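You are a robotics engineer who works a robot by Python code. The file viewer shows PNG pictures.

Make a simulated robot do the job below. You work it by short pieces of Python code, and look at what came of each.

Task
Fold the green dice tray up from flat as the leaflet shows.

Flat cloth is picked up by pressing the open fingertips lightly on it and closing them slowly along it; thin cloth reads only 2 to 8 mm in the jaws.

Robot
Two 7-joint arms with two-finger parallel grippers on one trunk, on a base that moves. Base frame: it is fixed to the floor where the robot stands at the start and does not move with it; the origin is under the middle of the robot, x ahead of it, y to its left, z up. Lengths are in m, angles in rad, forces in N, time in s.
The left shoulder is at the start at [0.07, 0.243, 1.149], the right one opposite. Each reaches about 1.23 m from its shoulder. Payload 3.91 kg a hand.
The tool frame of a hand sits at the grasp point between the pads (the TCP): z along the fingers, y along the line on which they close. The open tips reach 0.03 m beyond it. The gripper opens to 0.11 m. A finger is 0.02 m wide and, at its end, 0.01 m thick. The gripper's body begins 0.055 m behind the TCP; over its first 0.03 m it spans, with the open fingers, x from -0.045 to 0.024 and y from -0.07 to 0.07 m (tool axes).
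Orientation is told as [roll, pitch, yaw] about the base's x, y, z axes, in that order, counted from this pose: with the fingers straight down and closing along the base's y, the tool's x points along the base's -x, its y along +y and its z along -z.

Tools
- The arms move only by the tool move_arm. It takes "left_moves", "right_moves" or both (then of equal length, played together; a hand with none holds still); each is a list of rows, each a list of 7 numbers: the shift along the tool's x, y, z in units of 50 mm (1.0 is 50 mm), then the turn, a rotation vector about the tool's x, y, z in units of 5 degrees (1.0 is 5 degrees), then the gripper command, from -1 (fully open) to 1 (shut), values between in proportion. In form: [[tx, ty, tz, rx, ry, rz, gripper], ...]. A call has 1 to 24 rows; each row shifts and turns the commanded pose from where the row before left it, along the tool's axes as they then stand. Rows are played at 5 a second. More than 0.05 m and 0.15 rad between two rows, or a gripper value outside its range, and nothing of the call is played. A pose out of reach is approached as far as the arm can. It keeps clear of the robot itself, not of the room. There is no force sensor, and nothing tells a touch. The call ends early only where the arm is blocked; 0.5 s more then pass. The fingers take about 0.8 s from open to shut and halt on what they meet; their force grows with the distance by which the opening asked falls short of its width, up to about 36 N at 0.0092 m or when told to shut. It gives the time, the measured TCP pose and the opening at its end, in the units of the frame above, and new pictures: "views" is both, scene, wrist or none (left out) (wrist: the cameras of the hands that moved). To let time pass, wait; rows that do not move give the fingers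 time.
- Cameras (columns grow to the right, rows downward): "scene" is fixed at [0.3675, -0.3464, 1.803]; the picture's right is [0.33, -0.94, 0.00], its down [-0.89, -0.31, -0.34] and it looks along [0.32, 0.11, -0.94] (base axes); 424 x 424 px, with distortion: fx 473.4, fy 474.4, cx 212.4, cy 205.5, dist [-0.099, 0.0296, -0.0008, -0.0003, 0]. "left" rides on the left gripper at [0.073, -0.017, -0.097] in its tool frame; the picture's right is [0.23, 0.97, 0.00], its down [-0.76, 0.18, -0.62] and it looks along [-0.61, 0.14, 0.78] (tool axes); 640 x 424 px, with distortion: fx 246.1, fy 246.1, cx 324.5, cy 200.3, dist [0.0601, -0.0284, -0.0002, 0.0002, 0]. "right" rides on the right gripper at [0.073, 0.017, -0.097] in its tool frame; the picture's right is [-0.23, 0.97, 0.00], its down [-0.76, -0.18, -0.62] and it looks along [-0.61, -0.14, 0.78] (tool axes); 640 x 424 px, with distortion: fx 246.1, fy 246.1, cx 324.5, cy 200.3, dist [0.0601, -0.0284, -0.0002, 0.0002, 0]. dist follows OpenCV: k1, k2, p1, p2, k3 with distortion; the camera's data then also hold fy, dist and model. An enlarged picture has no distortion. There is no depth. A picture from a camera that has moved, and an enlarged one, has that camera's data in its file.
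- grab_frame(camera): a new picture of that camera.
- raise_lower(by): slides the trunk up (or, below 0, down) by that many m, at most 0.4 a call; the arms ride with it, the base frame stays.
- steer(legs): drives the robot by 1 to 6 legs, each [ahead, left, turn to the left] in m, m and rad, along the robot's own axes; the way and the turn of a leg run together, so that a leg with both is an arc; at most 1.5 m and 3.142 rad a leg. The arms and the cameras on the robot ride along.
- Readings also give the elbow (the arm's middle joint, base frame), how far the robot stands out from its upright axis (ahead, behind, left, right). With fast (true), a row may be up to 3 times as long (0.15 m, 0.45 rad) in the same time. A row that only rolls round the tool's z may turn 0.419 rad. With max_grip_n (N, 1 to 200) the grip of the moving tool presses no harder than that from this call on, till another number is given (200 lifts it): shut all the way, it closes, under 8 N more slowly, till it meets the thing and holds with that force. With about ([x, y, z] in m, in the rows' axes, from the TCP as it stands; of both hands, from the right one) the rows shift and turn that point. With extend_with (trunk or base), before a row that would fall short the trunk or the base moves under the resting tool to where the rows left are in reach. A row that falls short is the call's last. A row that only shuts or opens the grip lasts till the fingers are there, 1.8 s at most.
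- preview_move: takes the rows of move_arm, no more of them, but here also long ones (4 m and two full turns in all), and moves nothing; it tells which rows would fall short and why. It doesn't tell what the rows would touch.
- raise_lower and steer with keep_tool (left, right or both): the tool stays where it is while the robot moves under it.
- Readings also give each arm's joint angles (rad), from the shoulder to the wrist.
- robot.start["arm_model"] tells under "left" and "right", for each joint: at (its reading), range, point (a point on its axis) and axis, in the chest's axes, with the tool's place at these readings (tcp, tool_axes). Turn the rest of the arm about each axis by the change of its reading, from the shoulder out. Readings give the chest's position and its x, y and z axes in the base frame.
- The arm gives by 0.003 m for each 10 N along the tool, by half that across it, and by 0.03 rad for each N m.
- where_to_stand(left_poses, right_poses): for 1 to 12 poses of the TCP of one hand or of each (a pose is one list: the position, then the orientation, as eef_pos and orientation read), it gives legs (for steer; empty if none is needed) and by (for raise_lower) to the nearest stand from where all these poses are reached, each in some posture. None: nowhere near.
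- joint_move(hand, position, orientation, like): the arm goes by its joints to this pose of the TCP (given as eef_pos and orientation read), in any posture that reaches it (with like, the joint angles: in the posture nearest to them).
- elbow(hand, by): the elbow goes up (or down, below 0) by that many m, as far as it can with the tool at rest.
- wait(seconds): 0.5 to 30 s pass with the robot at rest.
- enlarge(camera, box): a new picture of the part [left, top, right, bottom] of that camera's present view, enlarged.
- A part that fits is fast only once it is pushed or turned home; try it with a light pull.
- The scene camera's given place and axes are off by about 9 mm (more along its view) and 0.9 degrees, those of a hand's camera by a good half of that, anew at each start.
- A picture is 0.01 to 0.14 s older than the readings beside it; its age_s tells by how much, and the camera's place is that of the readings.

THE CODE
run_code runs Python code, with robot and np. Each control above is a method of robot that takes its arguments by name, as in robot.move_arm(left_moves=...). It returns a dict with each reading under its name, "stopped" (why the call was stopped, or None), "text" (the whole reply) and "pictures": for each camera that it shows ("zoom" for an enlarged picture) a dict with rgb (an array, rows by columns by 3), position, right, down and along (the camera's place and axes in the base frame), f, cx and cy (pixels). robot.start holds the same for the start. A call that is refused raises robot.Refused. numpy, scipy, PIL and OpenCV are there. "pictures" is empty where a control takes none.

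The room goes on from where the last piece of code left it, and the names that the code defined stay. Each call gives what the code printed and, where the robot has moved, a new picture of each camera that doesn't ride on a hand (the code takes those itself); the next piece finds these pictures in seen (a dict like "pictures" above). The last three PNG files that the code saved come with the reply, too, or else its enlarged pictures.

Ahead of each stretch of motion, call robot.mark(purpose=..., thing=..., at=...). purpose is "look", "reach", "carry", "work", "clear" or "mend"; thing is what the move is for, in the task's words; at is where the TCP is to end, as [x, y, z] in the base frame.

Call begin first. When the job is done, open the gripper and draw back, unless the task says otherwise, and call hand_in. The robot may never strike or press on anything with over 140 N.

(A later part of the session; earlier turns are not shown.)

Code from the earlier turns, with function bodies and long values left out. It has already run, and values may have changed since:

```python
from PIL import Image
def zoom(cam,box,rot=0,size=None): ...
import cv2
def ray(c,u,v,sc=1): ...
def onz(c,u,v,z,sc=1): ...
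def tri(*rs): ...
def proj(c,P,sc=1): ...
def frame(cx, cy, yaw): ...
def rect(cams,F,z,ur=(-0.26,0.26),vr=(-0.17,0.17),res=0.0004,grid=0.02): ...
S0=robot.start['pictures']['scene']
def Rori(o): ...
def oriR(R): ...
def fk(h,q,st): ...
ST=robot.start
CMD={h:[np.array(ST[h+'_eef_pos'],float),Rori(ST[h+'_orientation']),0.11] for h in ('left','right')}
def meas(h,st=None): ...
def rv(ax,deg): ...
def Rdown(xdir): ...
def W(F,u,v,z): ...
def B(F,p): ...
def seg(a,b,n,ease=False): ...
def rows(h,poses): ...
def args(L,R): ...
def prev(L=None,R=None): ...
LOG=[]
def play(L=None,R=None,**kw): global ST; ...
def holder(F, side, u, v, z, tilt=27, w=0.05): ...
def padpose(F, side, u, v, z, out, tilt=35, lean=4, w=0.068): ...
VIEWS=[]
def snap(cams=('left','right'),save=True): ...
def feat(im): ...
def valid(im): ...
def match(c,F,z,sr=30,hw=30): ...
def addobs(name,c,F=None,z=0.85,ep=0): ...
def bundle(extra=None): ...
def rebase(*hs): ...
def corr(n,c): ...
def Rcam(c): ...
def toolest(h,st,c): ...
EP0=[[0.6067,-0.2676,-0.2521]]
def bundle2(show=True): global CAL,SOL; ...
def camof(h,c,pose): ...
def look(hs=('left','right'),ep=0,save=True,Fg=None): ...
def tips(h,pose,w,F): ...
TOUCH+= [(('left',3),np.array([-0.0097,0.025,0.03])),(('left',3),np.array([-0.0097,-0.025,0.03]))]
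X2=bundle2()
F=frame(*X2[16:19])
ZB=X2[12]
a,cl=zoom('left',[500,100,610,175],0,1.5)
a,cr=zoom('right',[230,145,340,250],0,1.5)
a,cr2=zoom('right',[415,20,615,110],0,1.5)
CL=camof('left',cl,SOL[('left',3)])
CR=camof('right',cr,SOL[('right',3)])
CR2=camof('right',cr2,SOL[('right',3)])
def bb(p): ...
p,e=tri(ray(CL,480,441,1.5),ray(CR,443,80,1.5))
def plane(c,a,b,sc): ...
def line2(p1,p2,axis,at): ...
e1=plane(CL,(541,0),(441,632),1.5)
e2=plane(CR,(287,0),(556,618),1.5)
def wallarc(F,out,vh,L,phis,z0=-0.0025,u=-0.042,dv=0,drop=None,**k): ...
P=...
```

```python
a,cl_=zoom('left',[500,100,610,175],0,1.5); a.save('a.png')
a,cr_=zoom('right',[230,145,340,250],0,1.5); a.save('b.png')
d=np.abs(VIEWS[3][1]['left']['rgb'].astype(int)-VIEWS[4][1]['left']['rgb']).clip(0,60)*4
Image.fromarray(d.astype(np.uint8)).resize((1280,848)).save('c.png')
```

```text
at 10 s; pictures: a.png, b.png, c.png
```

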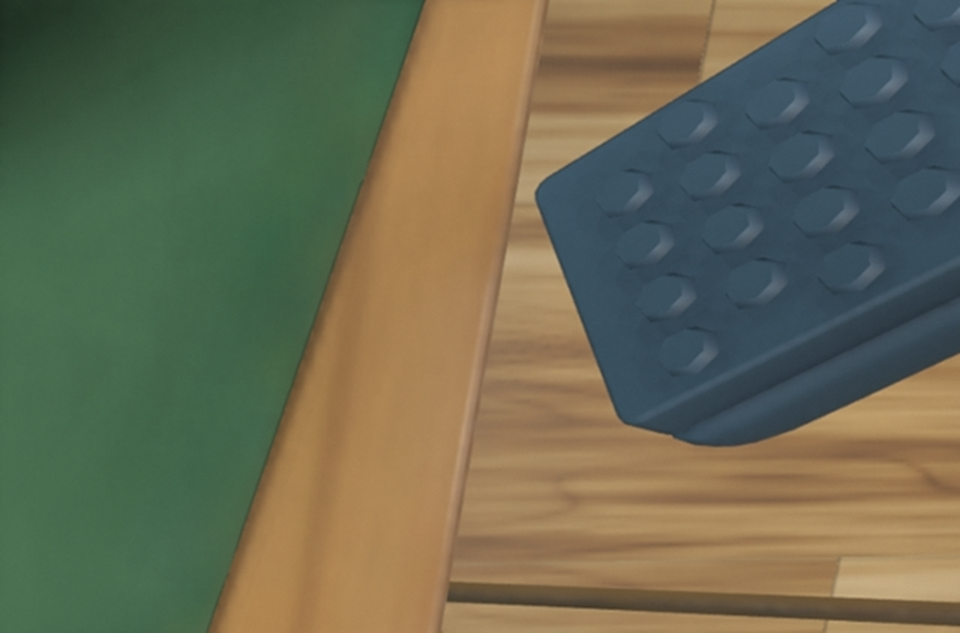

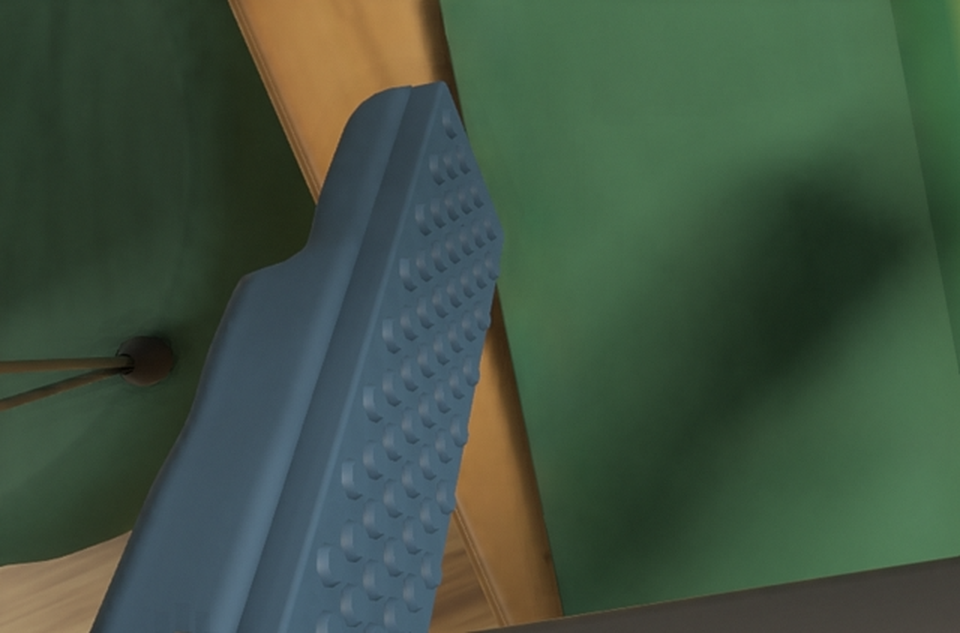

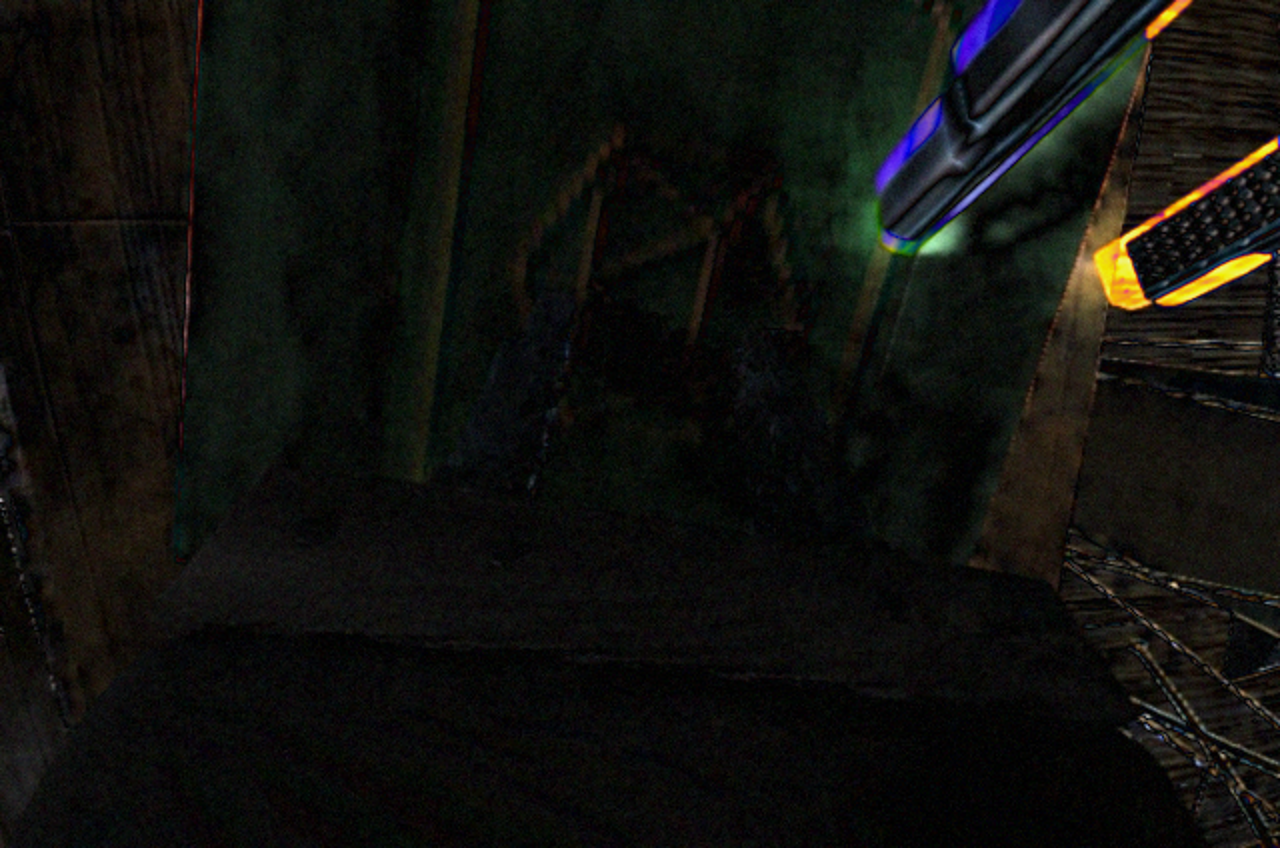

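```python
pp=lambda v,z: padpose(F,-1,-0.042,v,ZB+z,-1,lean=2.5)
P=[pp(-0.127,0.009),pp(-0.1305,0.001),pp(-0.1305,-0.003),pp(-0.1285,-0.003),pp(-0.126,-0.003),pp(-0.124,-0.003)]
robot.mark(purpose='mend',thing='green dice tray: fingertip to the near long wall edge again',at=[float(x) for x in P[-1][0]])
play(None,P)
def pair(bl=[500,100,610,175],br=[230,145,340,250]):
    global cl,cr
    a,cl=zoom('left',bl,0,1.5); a.save('a.png')
    a,cr=zoom('right',br,0,1.5); a.save('b.png')
pair()
```

```text
t 11.5 stopped None
left meas [ 0.614  -0.2417  0.8744] err mm [1.1477 0.7088 7.1589] rot deg [-0.3837 -0.1635 -0.1051] w 0.0499 q [1.311, 0.258, -1.489, 1.833, -1.688, 1.185, -0.291]
right meas [ 0.5021 -0.2911  0.8715] err mm [-1.5328  1.5338  0.3529] rot deg [-0.113   0.3273 -0.1218] w 0.0686 q [0.686, 1.45, -0.951, 2.424, -1.616, 0.895, -0.459]
at 12 s; pictures: scene, a.png, b.png
```

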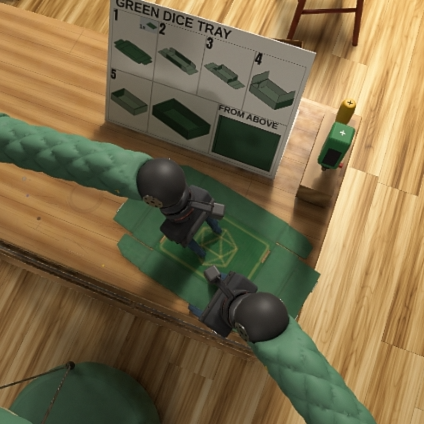

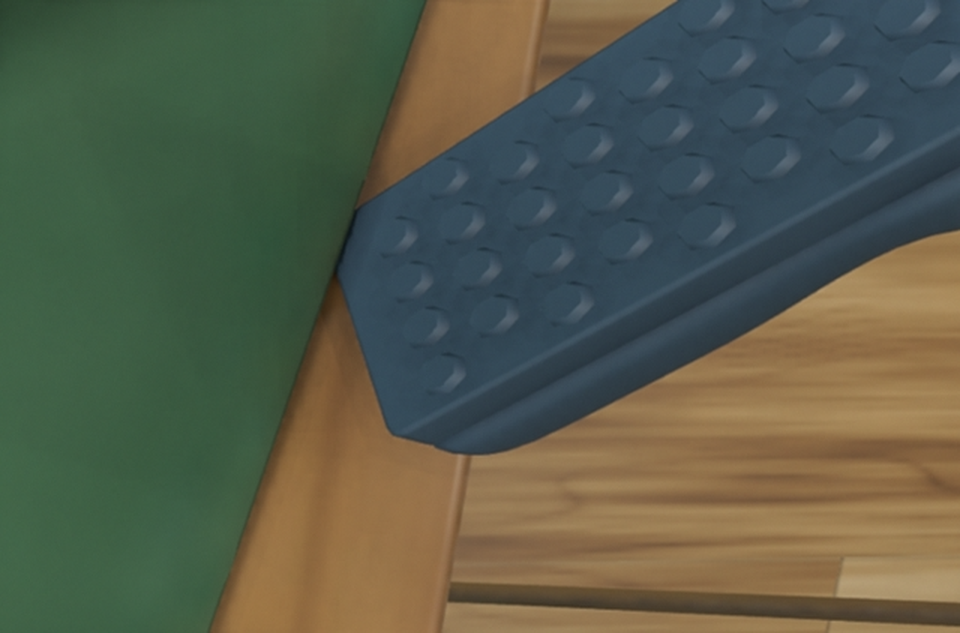

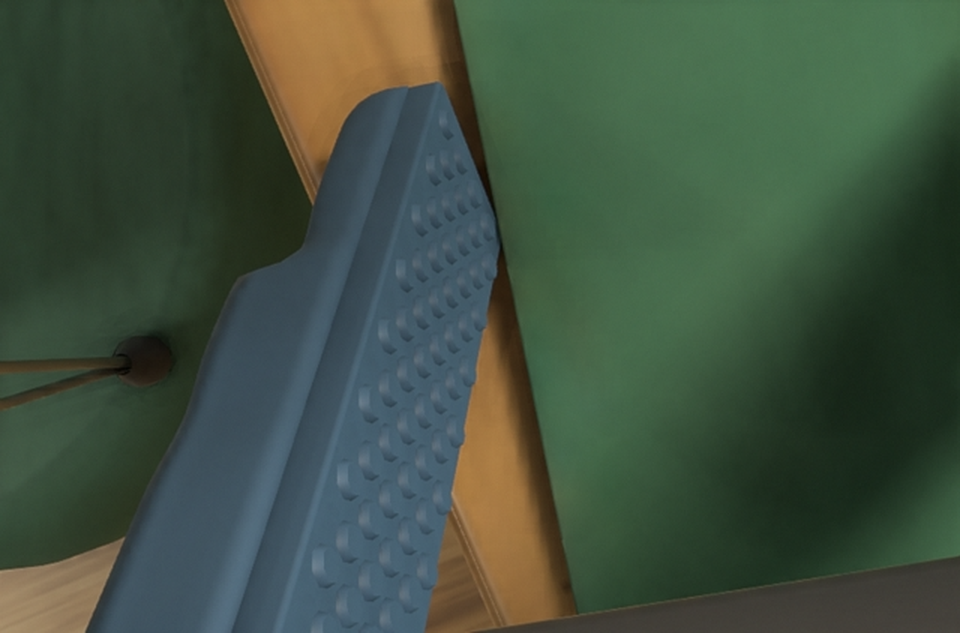

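```python
P=[pp(-0.1232,-0.002),pp(-0.1226,0.0),pp(-0.1222,0.0025),pp(-0.1218,0.005)]
robot.mark(purpose='work',thing='green dice tray: fold up the near long wall',at=[float(x) for x in P[-1][0]])
play(None,P)
pair()
```

```text
t 12.6 stopped None
left meas [ 0.6142 -0.2417  0.8744] err mm [1.3477 0.7088 7.1589] rot deg [-0.4688 -0.0366  0.0146] w 0.0498 q [1.311, 0.258, -1.489, 1.833, -1.688, 1.185, -0.29]
right meas [ 0.5041 -0.2932  0.879 ] err mm [-1.6628 -0.0155 -0.1471] rot deg [-0.2492  0.5035  0.0331] w 0.0691 q [0.696, 1.449, -0.941, 2.423, -1.595, 0.915, -0.463]
at 13 s; pictures: scene, a.png, b.png
```

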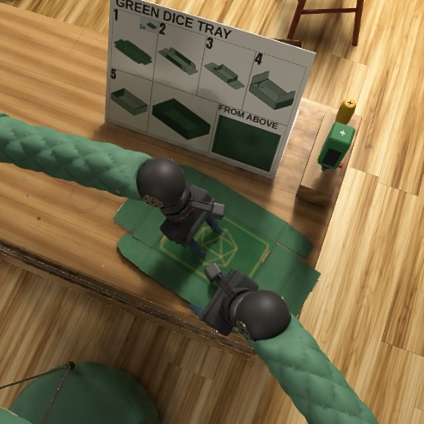

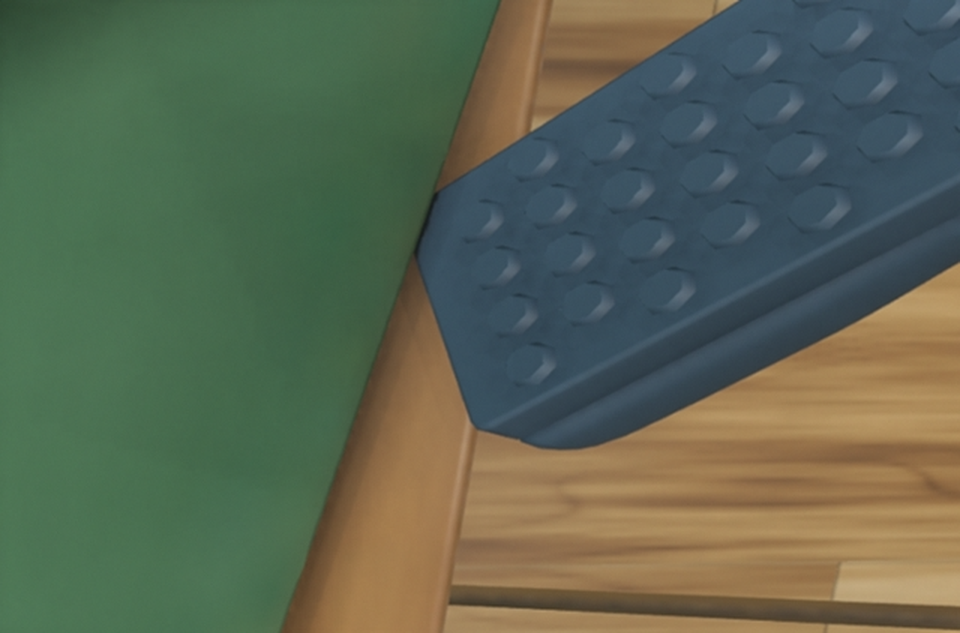

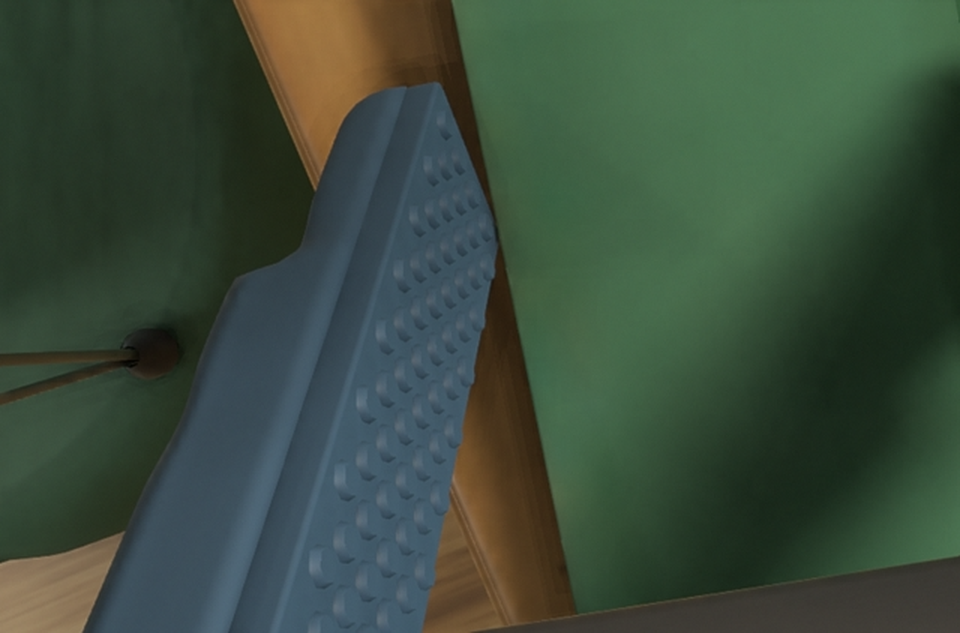

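```python
def arcpt(ph,itf,L=0.0527):
    a=np.radians(ph); return (L*np.cos(a)+0.002*np.sin(a)-itf, -0.003+L*np.sin(a))
pts=[arcpt(ph,i) for ph,i in ((14,0.005),(21,0.005),(29,0.005),(38,0.0045),(47,0.004),(56,0.003),(66,0.002))]
pts+=[(0.013,0.044),(0.003,0.043),(-0.007,0.041),(-0.014,0.039),(-0.018,0.038),(-0.018,0.038)]
P=[pp(-0.0747-x,z) for x,z in pts]
robot.mark(purpose='work',thing='green dice tray: fold up the near long wall',at=[float(x) for x in P[-1][0]])
play(None,P)
vs=snap(); Image.fromarray(np.vstack([vs['left']['rgb'],vs['right']['rgb']])).save('a.png')
P=[pp(-0.0747-x,z) for x,z in [(-0.011,0.042),(-0.002,0.046),(0.006,0.049)]]
play(None,P)
vs=snap(save=False); Image.fromarray(np.vstack([vs['left']['rgb'],vs['right']['rgb']])).save('b.png')
zoom('scene',[105,145,330,360],0,2)[0].save('c.png')
```

```text
t 15.3 stopped None
left meas [ 0.6149 -0.2414  0.8736] err mm [2.0477 1.0088 6.3589] rot deg [-0.4688 -0.0366  0.0146] w 0.0498 q [1.312, 0.258, -1.487, 1.834, -1.688, 1.185, -0.286]
right meas [ 0.5692 -0.3106  0.914 ] err mm [ 0.4102 -1.1179  1.8529] rot deg [-0.211   0.1567 -0.1383] w 0.0679 q [0.819, 1.386, -0.935, 2.302, -1.491, 1.016, -0.527]
t 16.3 stopped None
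left meas [ 0.6149 -0.2414  0.8736] err mm [2.0477 1.0088 6.3589] rot deg [-0.4688 -0.0366  0.0146] w 0.0498 q [1.312, 0.258, -1.487, 1.834, -1.688, 1.185, -0.286]
right meas [ 0.5458 -0.3034  0.9241] err mm [0.246  0.0737 0.9529] rot deg [-0.375  -0.0473 -0.2445] w 0.0679 q [0.817, 1.417, -0.925, 2.358, -1.492, 1.005, -0.492]
at 16 s; pictures: scene, a.png, b.png, c.png
```

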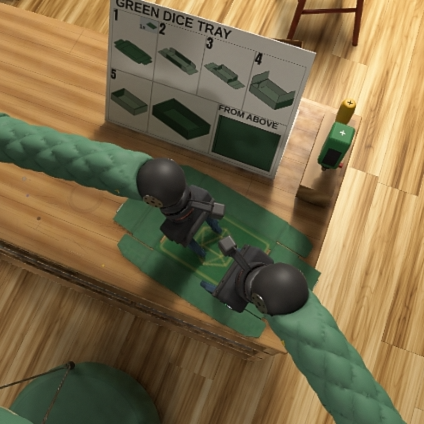

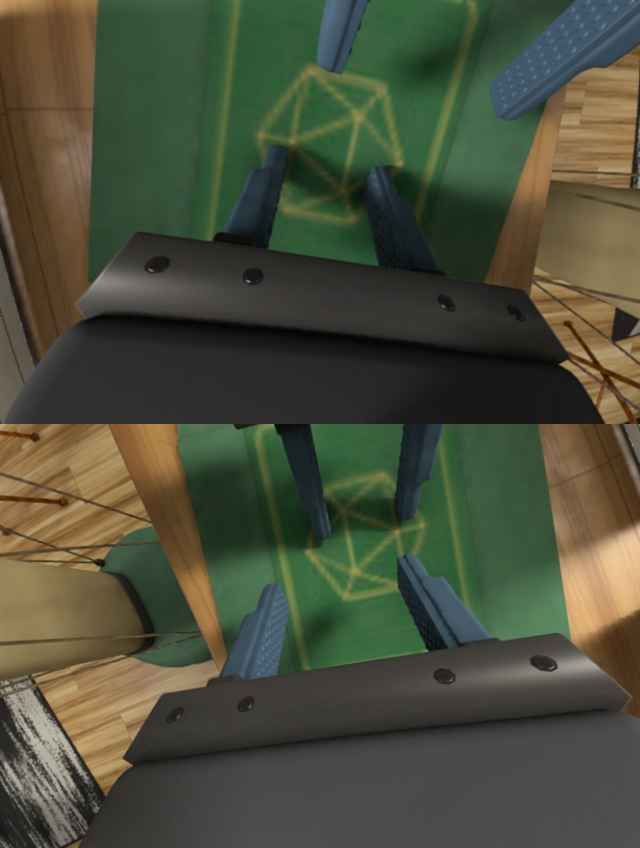

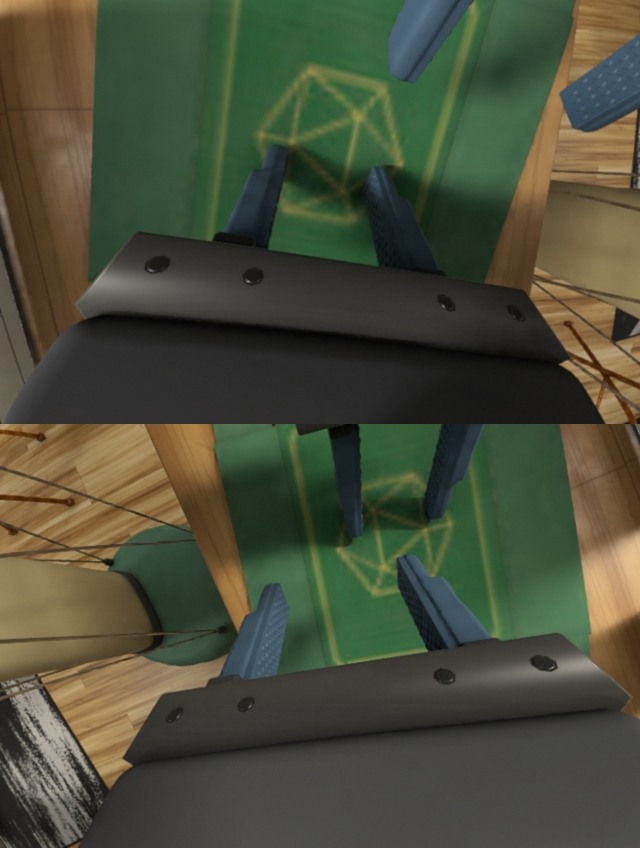

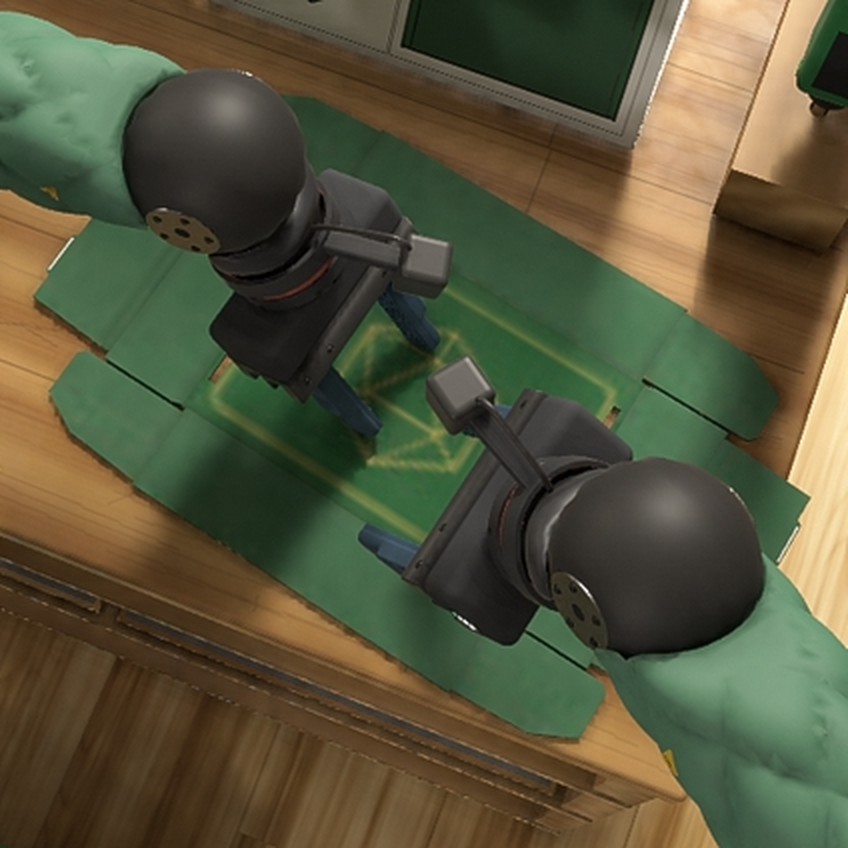

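```python
pair()
d=np.abs(VIEWS[3][1]['left']['rgb'].astype(int)-VIEWS[-1][1]['left']['rgb']).clip(0,60)*4
Image.fromarray(d.astype(np.uint8)).resize((1280,848)).save('b.png')
zoom('scene',[110,215,190,295],0,2)[0].save('c.png')
```

```text
at 16 s; pictures: a.png, b.png, c.png
```

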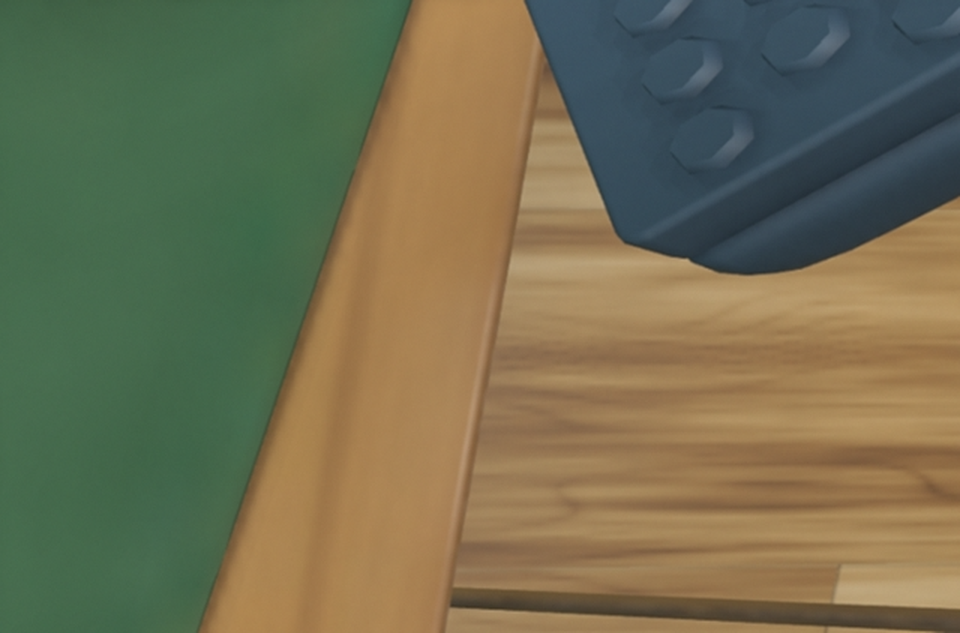

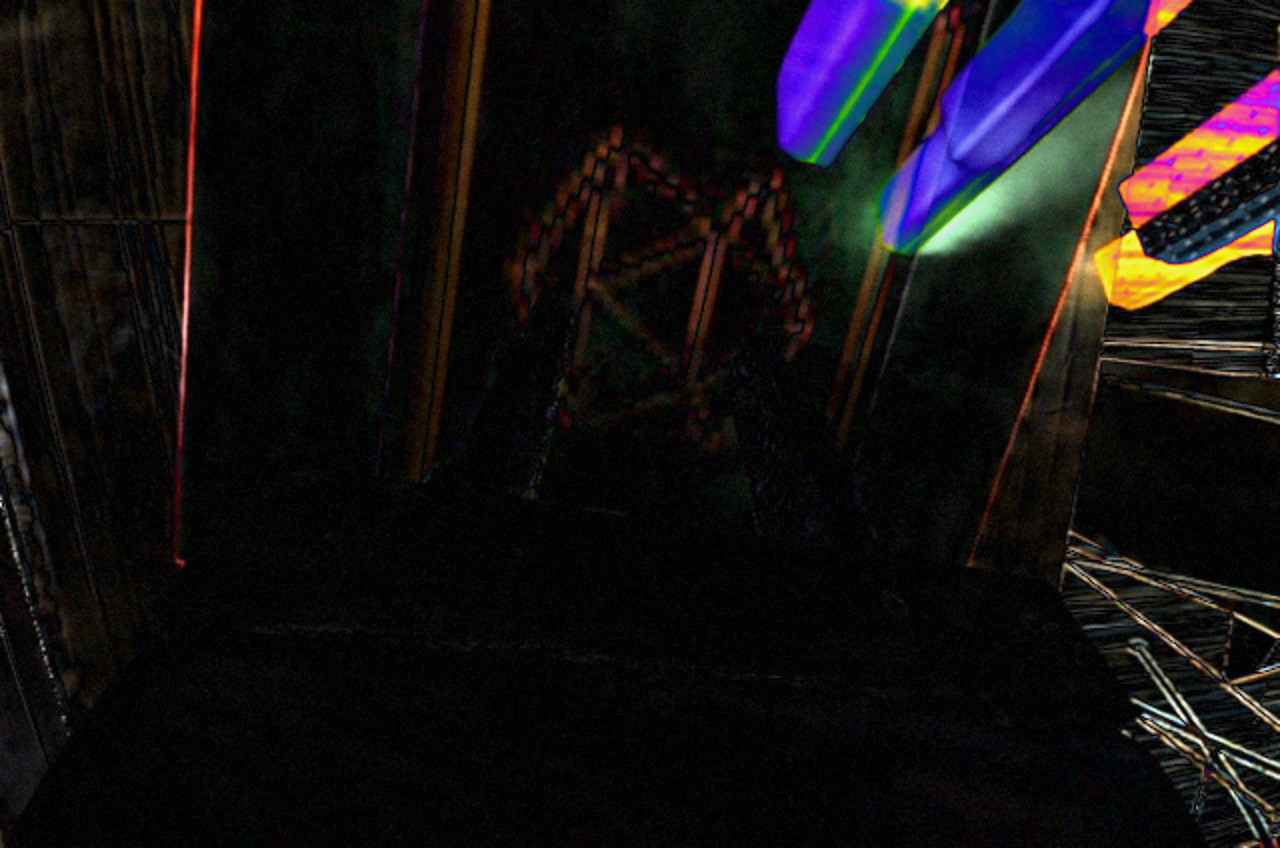

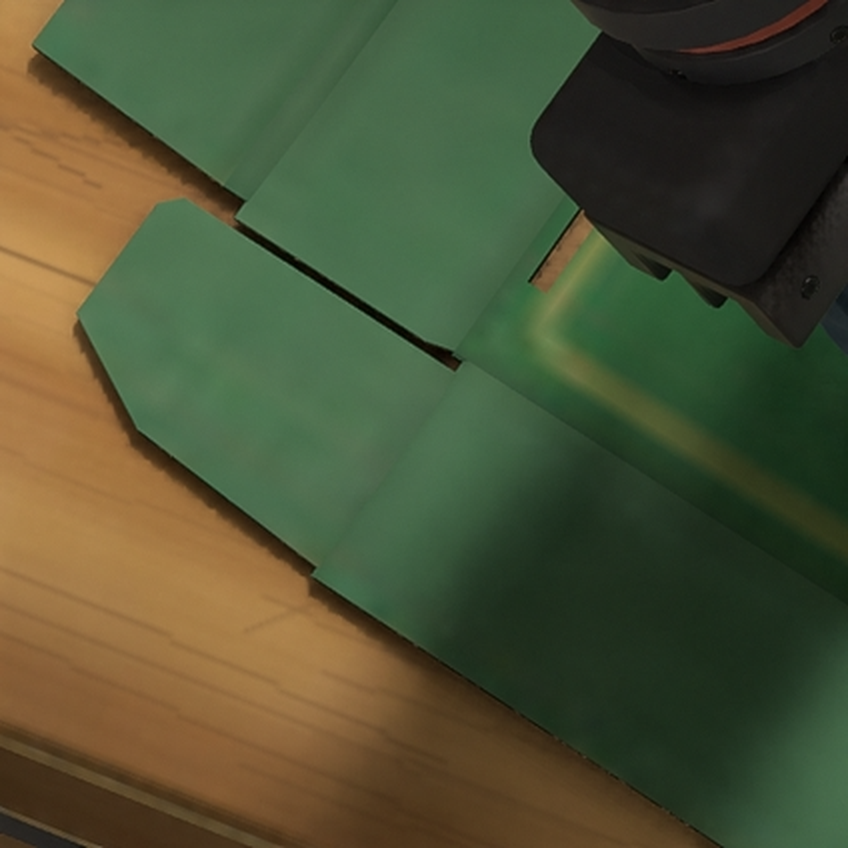

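```python
EP0.append(list(X2[16:19]))
i=look(ep=1,save=False); X2=bundle2(False); F1=frame(*X2[19:22]); print(X2[12:22]); F=F1; ZB=X2[12]
def sweep(c1,c2,ur,vr,zs):
    sc=[]
    for z in zs:
        a=[cv2.cvtColor(np.array(rect([c],F,ZB+z,ur,vr,0.0003,0)),cv2.COLOR_RGB2GRAY).astype(np.float32) for c in (c1,c2)]
        a=[cv2.GaussianBlur(x,(0,0),1.2)-cv2.GaussianBlur(x,(0,0),7) for x in a]
        sc.append(np.corrcoef(a[0].ravel(),a[1].ravel())[0,1])
    j=int(np.argmax(sc)); return zs[j]*1000,sc[j]
zs=np.arange(-0.008,0.003,0.00025)
cLf=camof('left',zoom('left',[0,90,130,290])[1],SOL[('left',i)]); cRf=camof('right',zoom('right',[510,0,640,200])[1],SOL[('right',i)])
cLn=camof('left',zoom('left',[440,120,600,290])[1],SOL[('left',i)]); cRn=camof('right',zoom('right',[120,0,270,190])[1],SOL[('right',i)])
cLb=camof('left',zoom('left',[210,0,480,240])[1],SOL[('left',i)]); cRb=camof('right',zoom('right',[270,0,520,240])[1],SOL[('right',i)])
print('far table',sweep(cLf,cRf,(0.0,0.07),(0.14,0.16),zs))
print('near table',sweep(cLn,cRn,(0.0,0.06),(-0.15,-0.134),zs))
print('base',sweep(cLb,cRb,(-0.04,-0.005),(-0.04,0.0),zs))
Wd=Image.new('RGB',(1200,900))
for k,c in enumerate((cLf,cRf)): Wd.paste(rect([c],F,ZB,(-0.06,0.12),(0.06,0.18),0.0003,0.01),(600*k,0))
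for k,c in enumerate((cLn,cRn)): Wd.paste(rect([c],F,ZB,(-0.06,0.12),(-0.18,-0.06),0.0003,0.01),(600*k,420))
Wd.save('a.png')
a,cz=zoom('left',[400,0,470,40],0,1.5); a.save('b.png')
```

```text
left 7 3
right 7 3
[ 0.8424  1.0184  0.0098  0.0006  0.6049 -0.2661 -0.253   0.6062 -0.2662 -0.2435]
far table (np.float64(-2.499999999999995), np.float64(0.24254646145605846))
near table (np.float64(-2.9999999999999956), np.float64(0.8910088920177887))
base (np.float64(6.938893903907228e-15), np.float64(0.7715273045616067))
at 16 s; pictures: a.png, b.png
```

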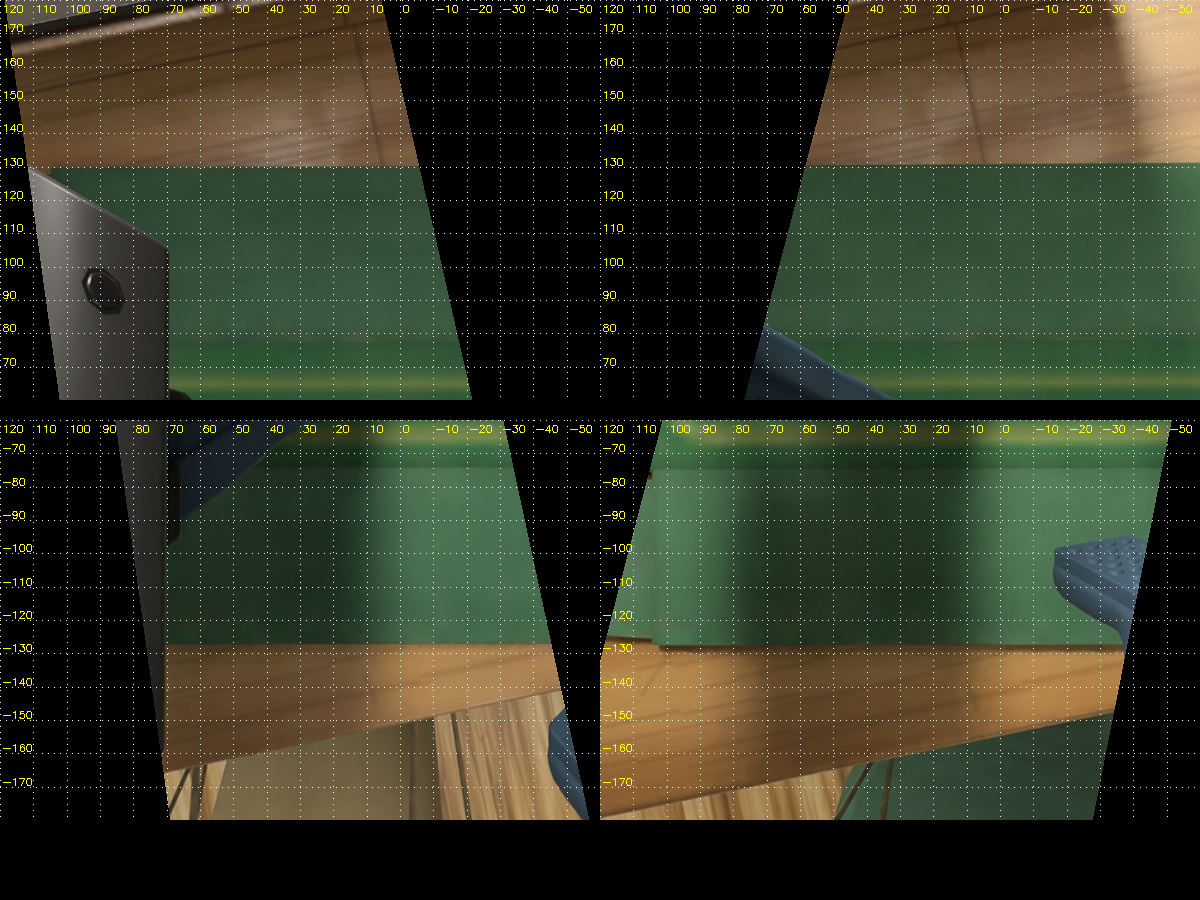

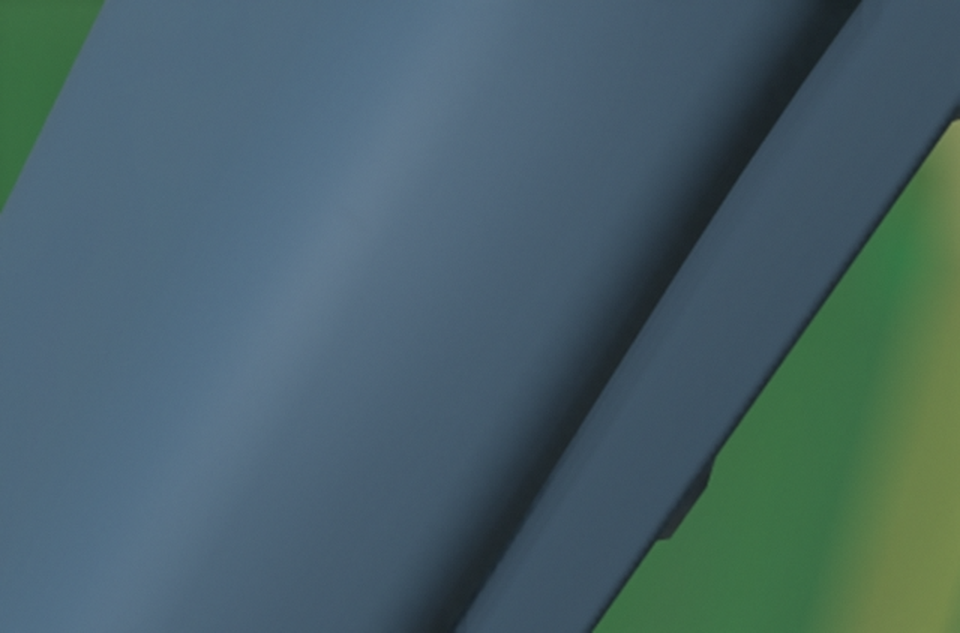

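```python
print(tips('right',SOL[('right',7)],0.068,F),tips('right',CMD['right'][:2],0.068,F))
pp=lambda v,z,lean=4: padpose(F,-1,-0.042,v,ZB+z,-1,lean=lean)
P=[pp(-0.096,0.04),pp(-0.112,0.027),pp(-0.124,0.014),pp(-0.129,0.004),pp(-0.129,-0.002),pp(-0.1275,-0.0045),pp(-0.1245,-0.0058),pp(-0.1225,-0.006)]
robot.mark(purpose='mend',thing='green dice tray: fingertip under the near long wall edge',at=[float(x) for x in P[-1][0]])
play(None,P)
pair()
```

```text
[[-41.7075 -82.4306  50.4139]
 [-42.6446 -14.5057  53.4694]
 [-25.7583 -82.7072  61.4551]
 [-26.6954 -14.7823  64.5106]] [[-41.2592 -82.4308  49.139 ]
 [-41.9051 -14.4986  52.1051]
 [-25.3638 -82.7651  60.2558]
 [-26.0096 -14.8328  63.2219]]
t 18.2 stopped None
left meas [ 0.6149 -0.2414  0.8736] err mm [2.0477 1.0088 6.3589] rot deg [-0.4943 -0.1352  0.067 ] w 0.0497 q [1.312, 0.257, -1.489, 1.831, -1.686, 1.185, -0.29]
right meas [ 0.5024 -0.2938  0.8722] err mm [-3.4843  0.0079  3.1763] rot deg [ 0.4534  1.112  -0.117 ] w 0.0689 q [0.716, 1.459, -0.983, 2.423, -1.607, 0.881, -0.482]
at 18 s; pictures: scene, a.png, b.png
```

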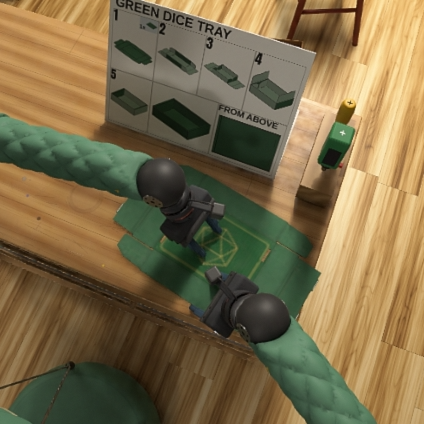

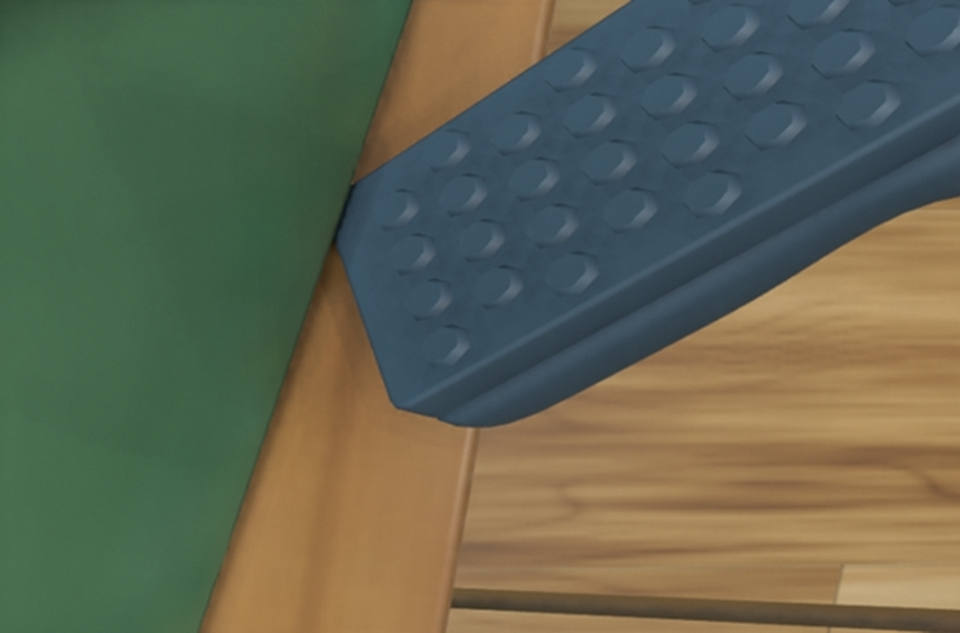

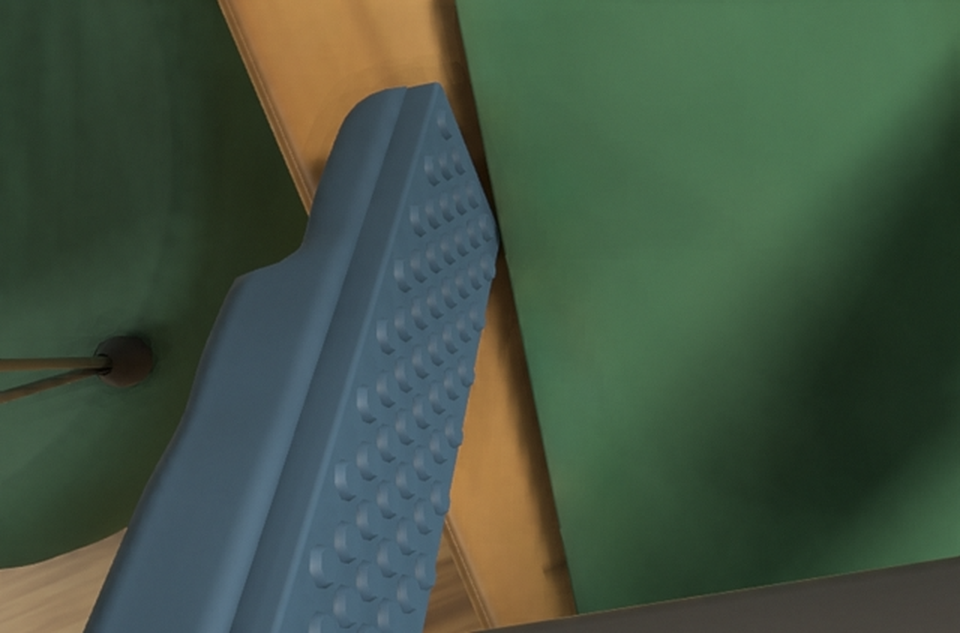

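```python
def arcpt(ph,itf,L=0.0525):
    a=np.radians(ph); return (L*np.cos(a)+0.0025*np.sin(a)-itf, -0.0025*np.cos(a)-0.001+L*np.sin(a))
VH=-0.0745
P=[pp(VH-x,z) for x,z in [arcpt(ph,0.0042) for ph in (0,4,9,14,20)]]
robot.mark(purpose='work',thing='green dice tray: fold up the near long wall',at=[float(x) for x in P[-1][0]])
play(None,P)
pair([520,90,630,165])
```

```text
t 19.7 stopped None
left meas [ 0.615  -0.2414  0.8736] err mm [2.1477 1.0088 6.3589] rot deg [-0.4688 -0.0366  0.0146] w 0.0497 q [1.312, 0.258, -1.487, 1.834, -1.686, 1.185, -0.286]
right meas [ 0.5066 -0.2943  0.89  ] err mm [-1.236  -0.0071  0.3695] rot deg [-0.0451  0.1126 -0.415 ] w 0.0679 q [0.738, 1.463, -0.958, 2.433, -1.599, 0.906, -0.464]
at 20 s; pictures: scene, a.png, b.png
```

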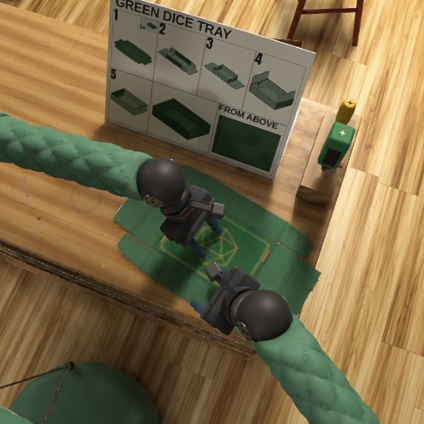

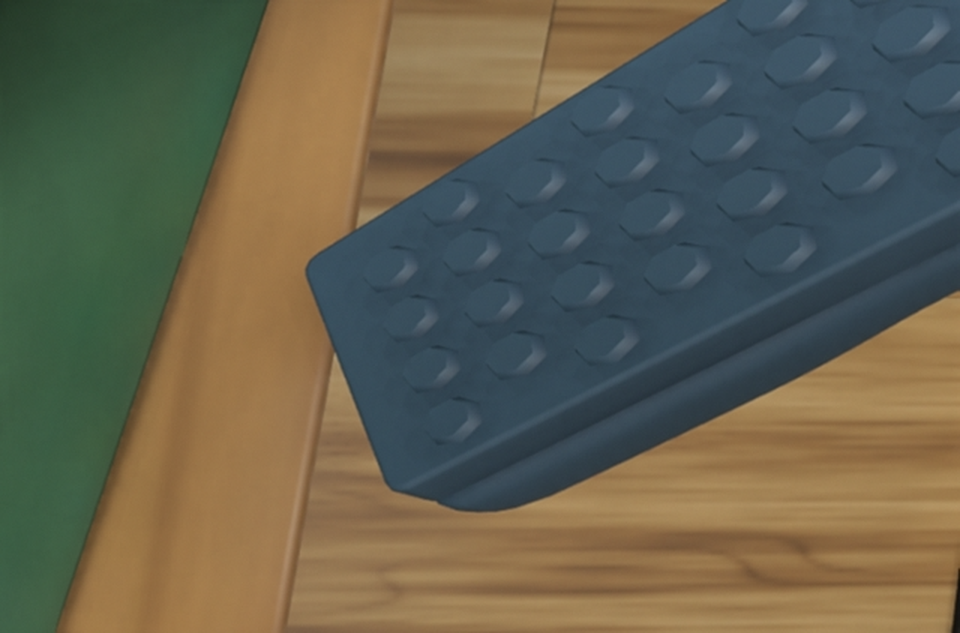

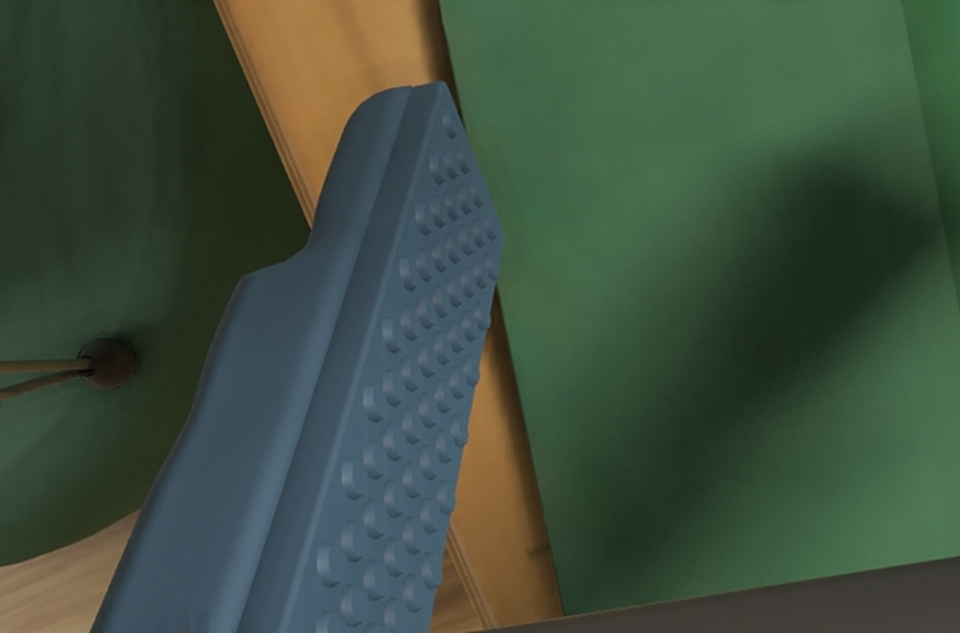

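```python
Fo=frame(*X2[16:19])
def edgeang(c,a,b,sc,F,vh=-0.0747,L=0.0527,u=-0.042,out=-1):
    n,d=plane(c,a,b,sc); ph=np.radians(np.arange(-5,140,0.05))
    r=np.array([n@W(F,u,vh+out*L*np.cos(p),ZB+L*np.sin(p))-d for p in ph])
    j=np.where(r[:-1]*r[1:]<0)[0]; return np.degrees(ph[j]),L*np.sin(ph[j])*1000
print('A',edgeang(CL,(427,0),(211,632),1.5,Fo)); print('C',edgeang(CL,(427,0),(209,632),1.5,Fo)); print('D',edgeang(CL,(499,0),(283,632),1.5,Fo))
for r in LOG:
    p,R,_,_=fk('right',r['right_joint angles'],{'chest position':[0.0096,-0.0046,1.1495],'chest axes':r['chest axes']})
    c=p+R@[-0.0097,-0.034,0.03]; pm,Rm=meas('right',r); cm=pm+Rm@[-0.0097,-0.034,0.03]
    print(r['time_s'],(B(Fo,c)-[0,0,ZB])*1000,(B(Fo,cm)-[0,0,ZB])*1000,r['chest position'],r['right_gripper_width'])
```

```text
A (array([-0.75, 89.15]), array([-0.6898, 52.6942]))
C (array([-0.85, 89.15]), array([-0.7818, 52.6942]))
D (array([ 5.95, 84.8 ]), array([ 5.4629, 52.4831]))
4.0 [-138.9732 -111.941   133.92  ] [-141.1125 -103.0466  126.4078] [0.009, -0.0042, 1.1489] 0.0799
6.4 [ -44.5899 -140.8061   31.5031] [ -46.2666 -134.3716   26.9586] [0.0095, -0.0048, 1.1507] 0.0679
7.9 [ -39.8306 -137.8999    4.993 ] [ -42.2262 -130.8188    0.4761] [0.008, -0.0039, 1.1507] 0.0679
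10.1 [ -39.2287 -125.4811   24.9051] [ -40.5443 -118.8736   19.9558] [0.008, -0.0038, 1.1505] 0.0679
11.5 [ -39.635  -130.9176    2.769 ] [ -40.6837 -126.0178   -2.3741] [0.0076, -0.0036, 1.1505] 0.0686
12.6 [ -40.1254 -129.847     9.964 ] [ -42.4013 -123.6557    5.1764] [0.007, -0.0055, 1.1504] 0.0691
15.3 [-41.0883 -62.9493  45.1493] [-42.7867 -56.0659  40.009 ] [0.0081, -0.0049, 1.1491] 0.0679
16.3 [-39.8992 -87.0166  56.5553] [-41.6728 -80.3744  49.9558] [0.0077, -0.0049, 1.1491] 0.0679
18.2 [ -41.4988 -129.6249    4.1219] [ -43.334  -124.8089   -1.9573] [0.0051, -0.0039, 1.1494] 0.0689
19.7 [ -40.9686 -125.4973   22.0662] [ -42.7322 -119.9591   15.191 ] [0.0082, -0.0032, 1.1482] 0.0679
at 20 s; pictures: none, as the robot has not moved
```

```python
cS=camof('scene',S0,SOL[('scene',0)]); ZT=ZB-0.0028
cz=camof('scene',zoom('scene',[270,180,370,360])[1],SOL[('scene',0)])
Fw=frame(0,0,0)
rect([camof('scene',zoom('scene',[230,170,400,370])[1],SOL[('scene',0)])],Fw,ZT,(-0.56,-0.30),(0.42,0.82),0.0005,0.02).save('a.png')
SH=np.array([-0.026,-0.109,0]); F2=(F1[0]+SH,F1[1],F1[2])
def wp(F,out,vh,x,z,u,tilt=25,lean=30,w=0.06): return padpose(F,-1,u,vh+out*x,ZB+z,out,tilt=tilt,lean=lean,w=w)
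Rh=wp(F2,-1,-0.0745,0.064,0.012,-0.085)
L0=CMD['left']; La=[L0[0]+[0,0,0.003],L0[1],L0[2]]; Lb=[La[0]+SH,L0[1],L0[2]]
PL=[La]+seg(La,Lb,10,True); PR=seg(CMD['right'],Rh,11,True)
prev(PL,PR+[wp(F2,-1,-0.0745,0.046,-0.012,-0.085),wp(F2,-1,-0.0745,0.0,0.04,-0.085),wp(F2,-1,-0.0745,-0.02,0.034,-0.085),wp(F2,-1,-0.0745,0.0,0.07,-0.085),wp(F2,1,0.078,0.06,0.04,-0.101),wp(F2,1,0.078,0.05,-0.012,-0.101),wp(F2,1,0.078,0.0,0.04,-0.101),wp(F2,1,0.078,-0.02,0.034,-0.101)])
```

```text
right hand would fall short: row 7, 8, 9, 10, 11, 12 (row 7: joint 4 at its end (1 is at the shoulder); short by 0.017 m and 0.052 rad; another posture of the arm reaches the last pose; with extend_with the robot looks for a place from which the rows are in reach)
at 20 s; pictures: scene, a.png
```

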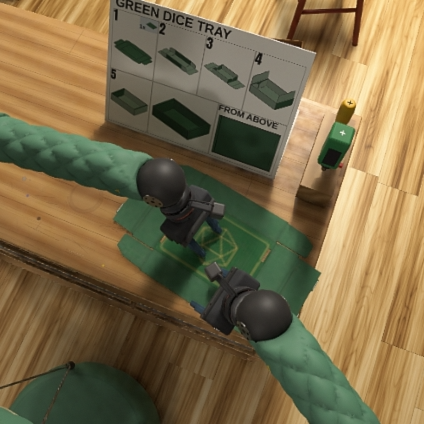

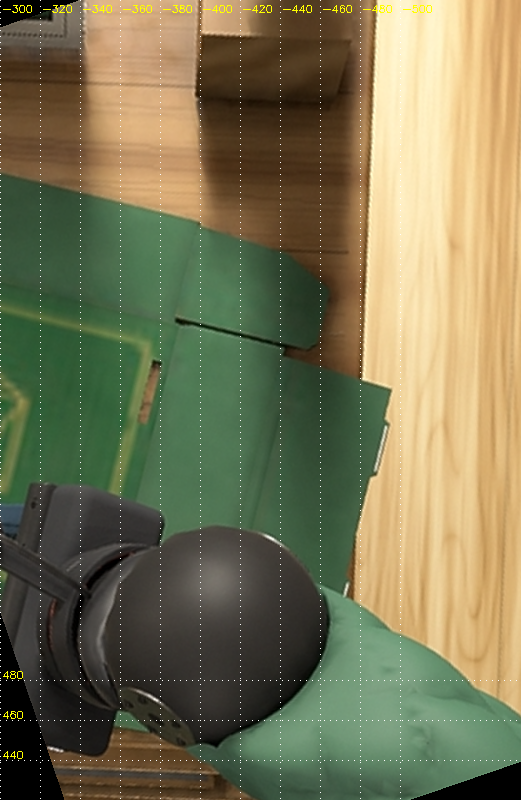

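```python
robot.mark(purpose='reach',thing='green dice tray: room for the right elbow',at=[float(x) for x in CMD['right'][0]])
r=robot.raise_lower(by=0.15,keep_tool='both'); ST=r; print(r['text'])
for h in ('left','right'): print(h,(meas(h)[0]-CMD[h][0])*1000)
prev(PL,PR+[wp(F2,-1,-0.0745,0.046,-0.012,-0.085),wp(F2,-1,-0.0745,0.0,0.04,-0.085),wp(F2,-1,-0.0745,-0.02,0.034,-0.085),wp(F2,-1,-0.0745,0.0,0.07,-0.085),wp(F2,1,0.078,0.06,0.04,-0.101),wp(F2,1,0.078,0.05,-0.012,-0.101),wp(F2,1,0.078,0.0,0.04,-0.101),wp(F2,1,0.078,-0.02,0.034,-0.101)])
vs=snap()
```

```text
time_s: 22.4
left_eef_pos: [0.6151, -0.2416, 0.8736]
left_orientation: [-0.001, 0.478, 1.314]
left_gripper_width: 0.0498
left_joint angles: [1.18, 0.251, -1.602, 1.737, -1.805, 1.054, -0.37]
left_elbow: [0.5619, 0.3431, 1.093]
right_eef_pos: [0.507, -0.2945, 0.8898]
right_orientation: [0.085, 0.608, -1.774]
right_gripper_width: 0.0679
right_joint angles: [0.599, 1.375, -1.124, 2.313, -1.833, 0.735, -0.504]
right_elbow: [0.1632, -0.7678, 1.1943]
trunk travel left (down, up): [-0.744, 0.196]
robot x, y, heading: [-0.0007, 0.003, 0.003]
stands out: [0.691, 0.27, 0.403, 0.858]
chest position: [0.0083, -0.005, 1.297]
chest axes: [[1.0, 0.0, -0.0066], [0.0, 1.0, 0.0033], [0.0066, -0.0033, 1.0]]
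left [2.2477 0.8088 6.3589]
right [-0.836  -0.2071  0.1695]
every row is in reach
at 22 s; pictures: scene, left.png, right.png
```

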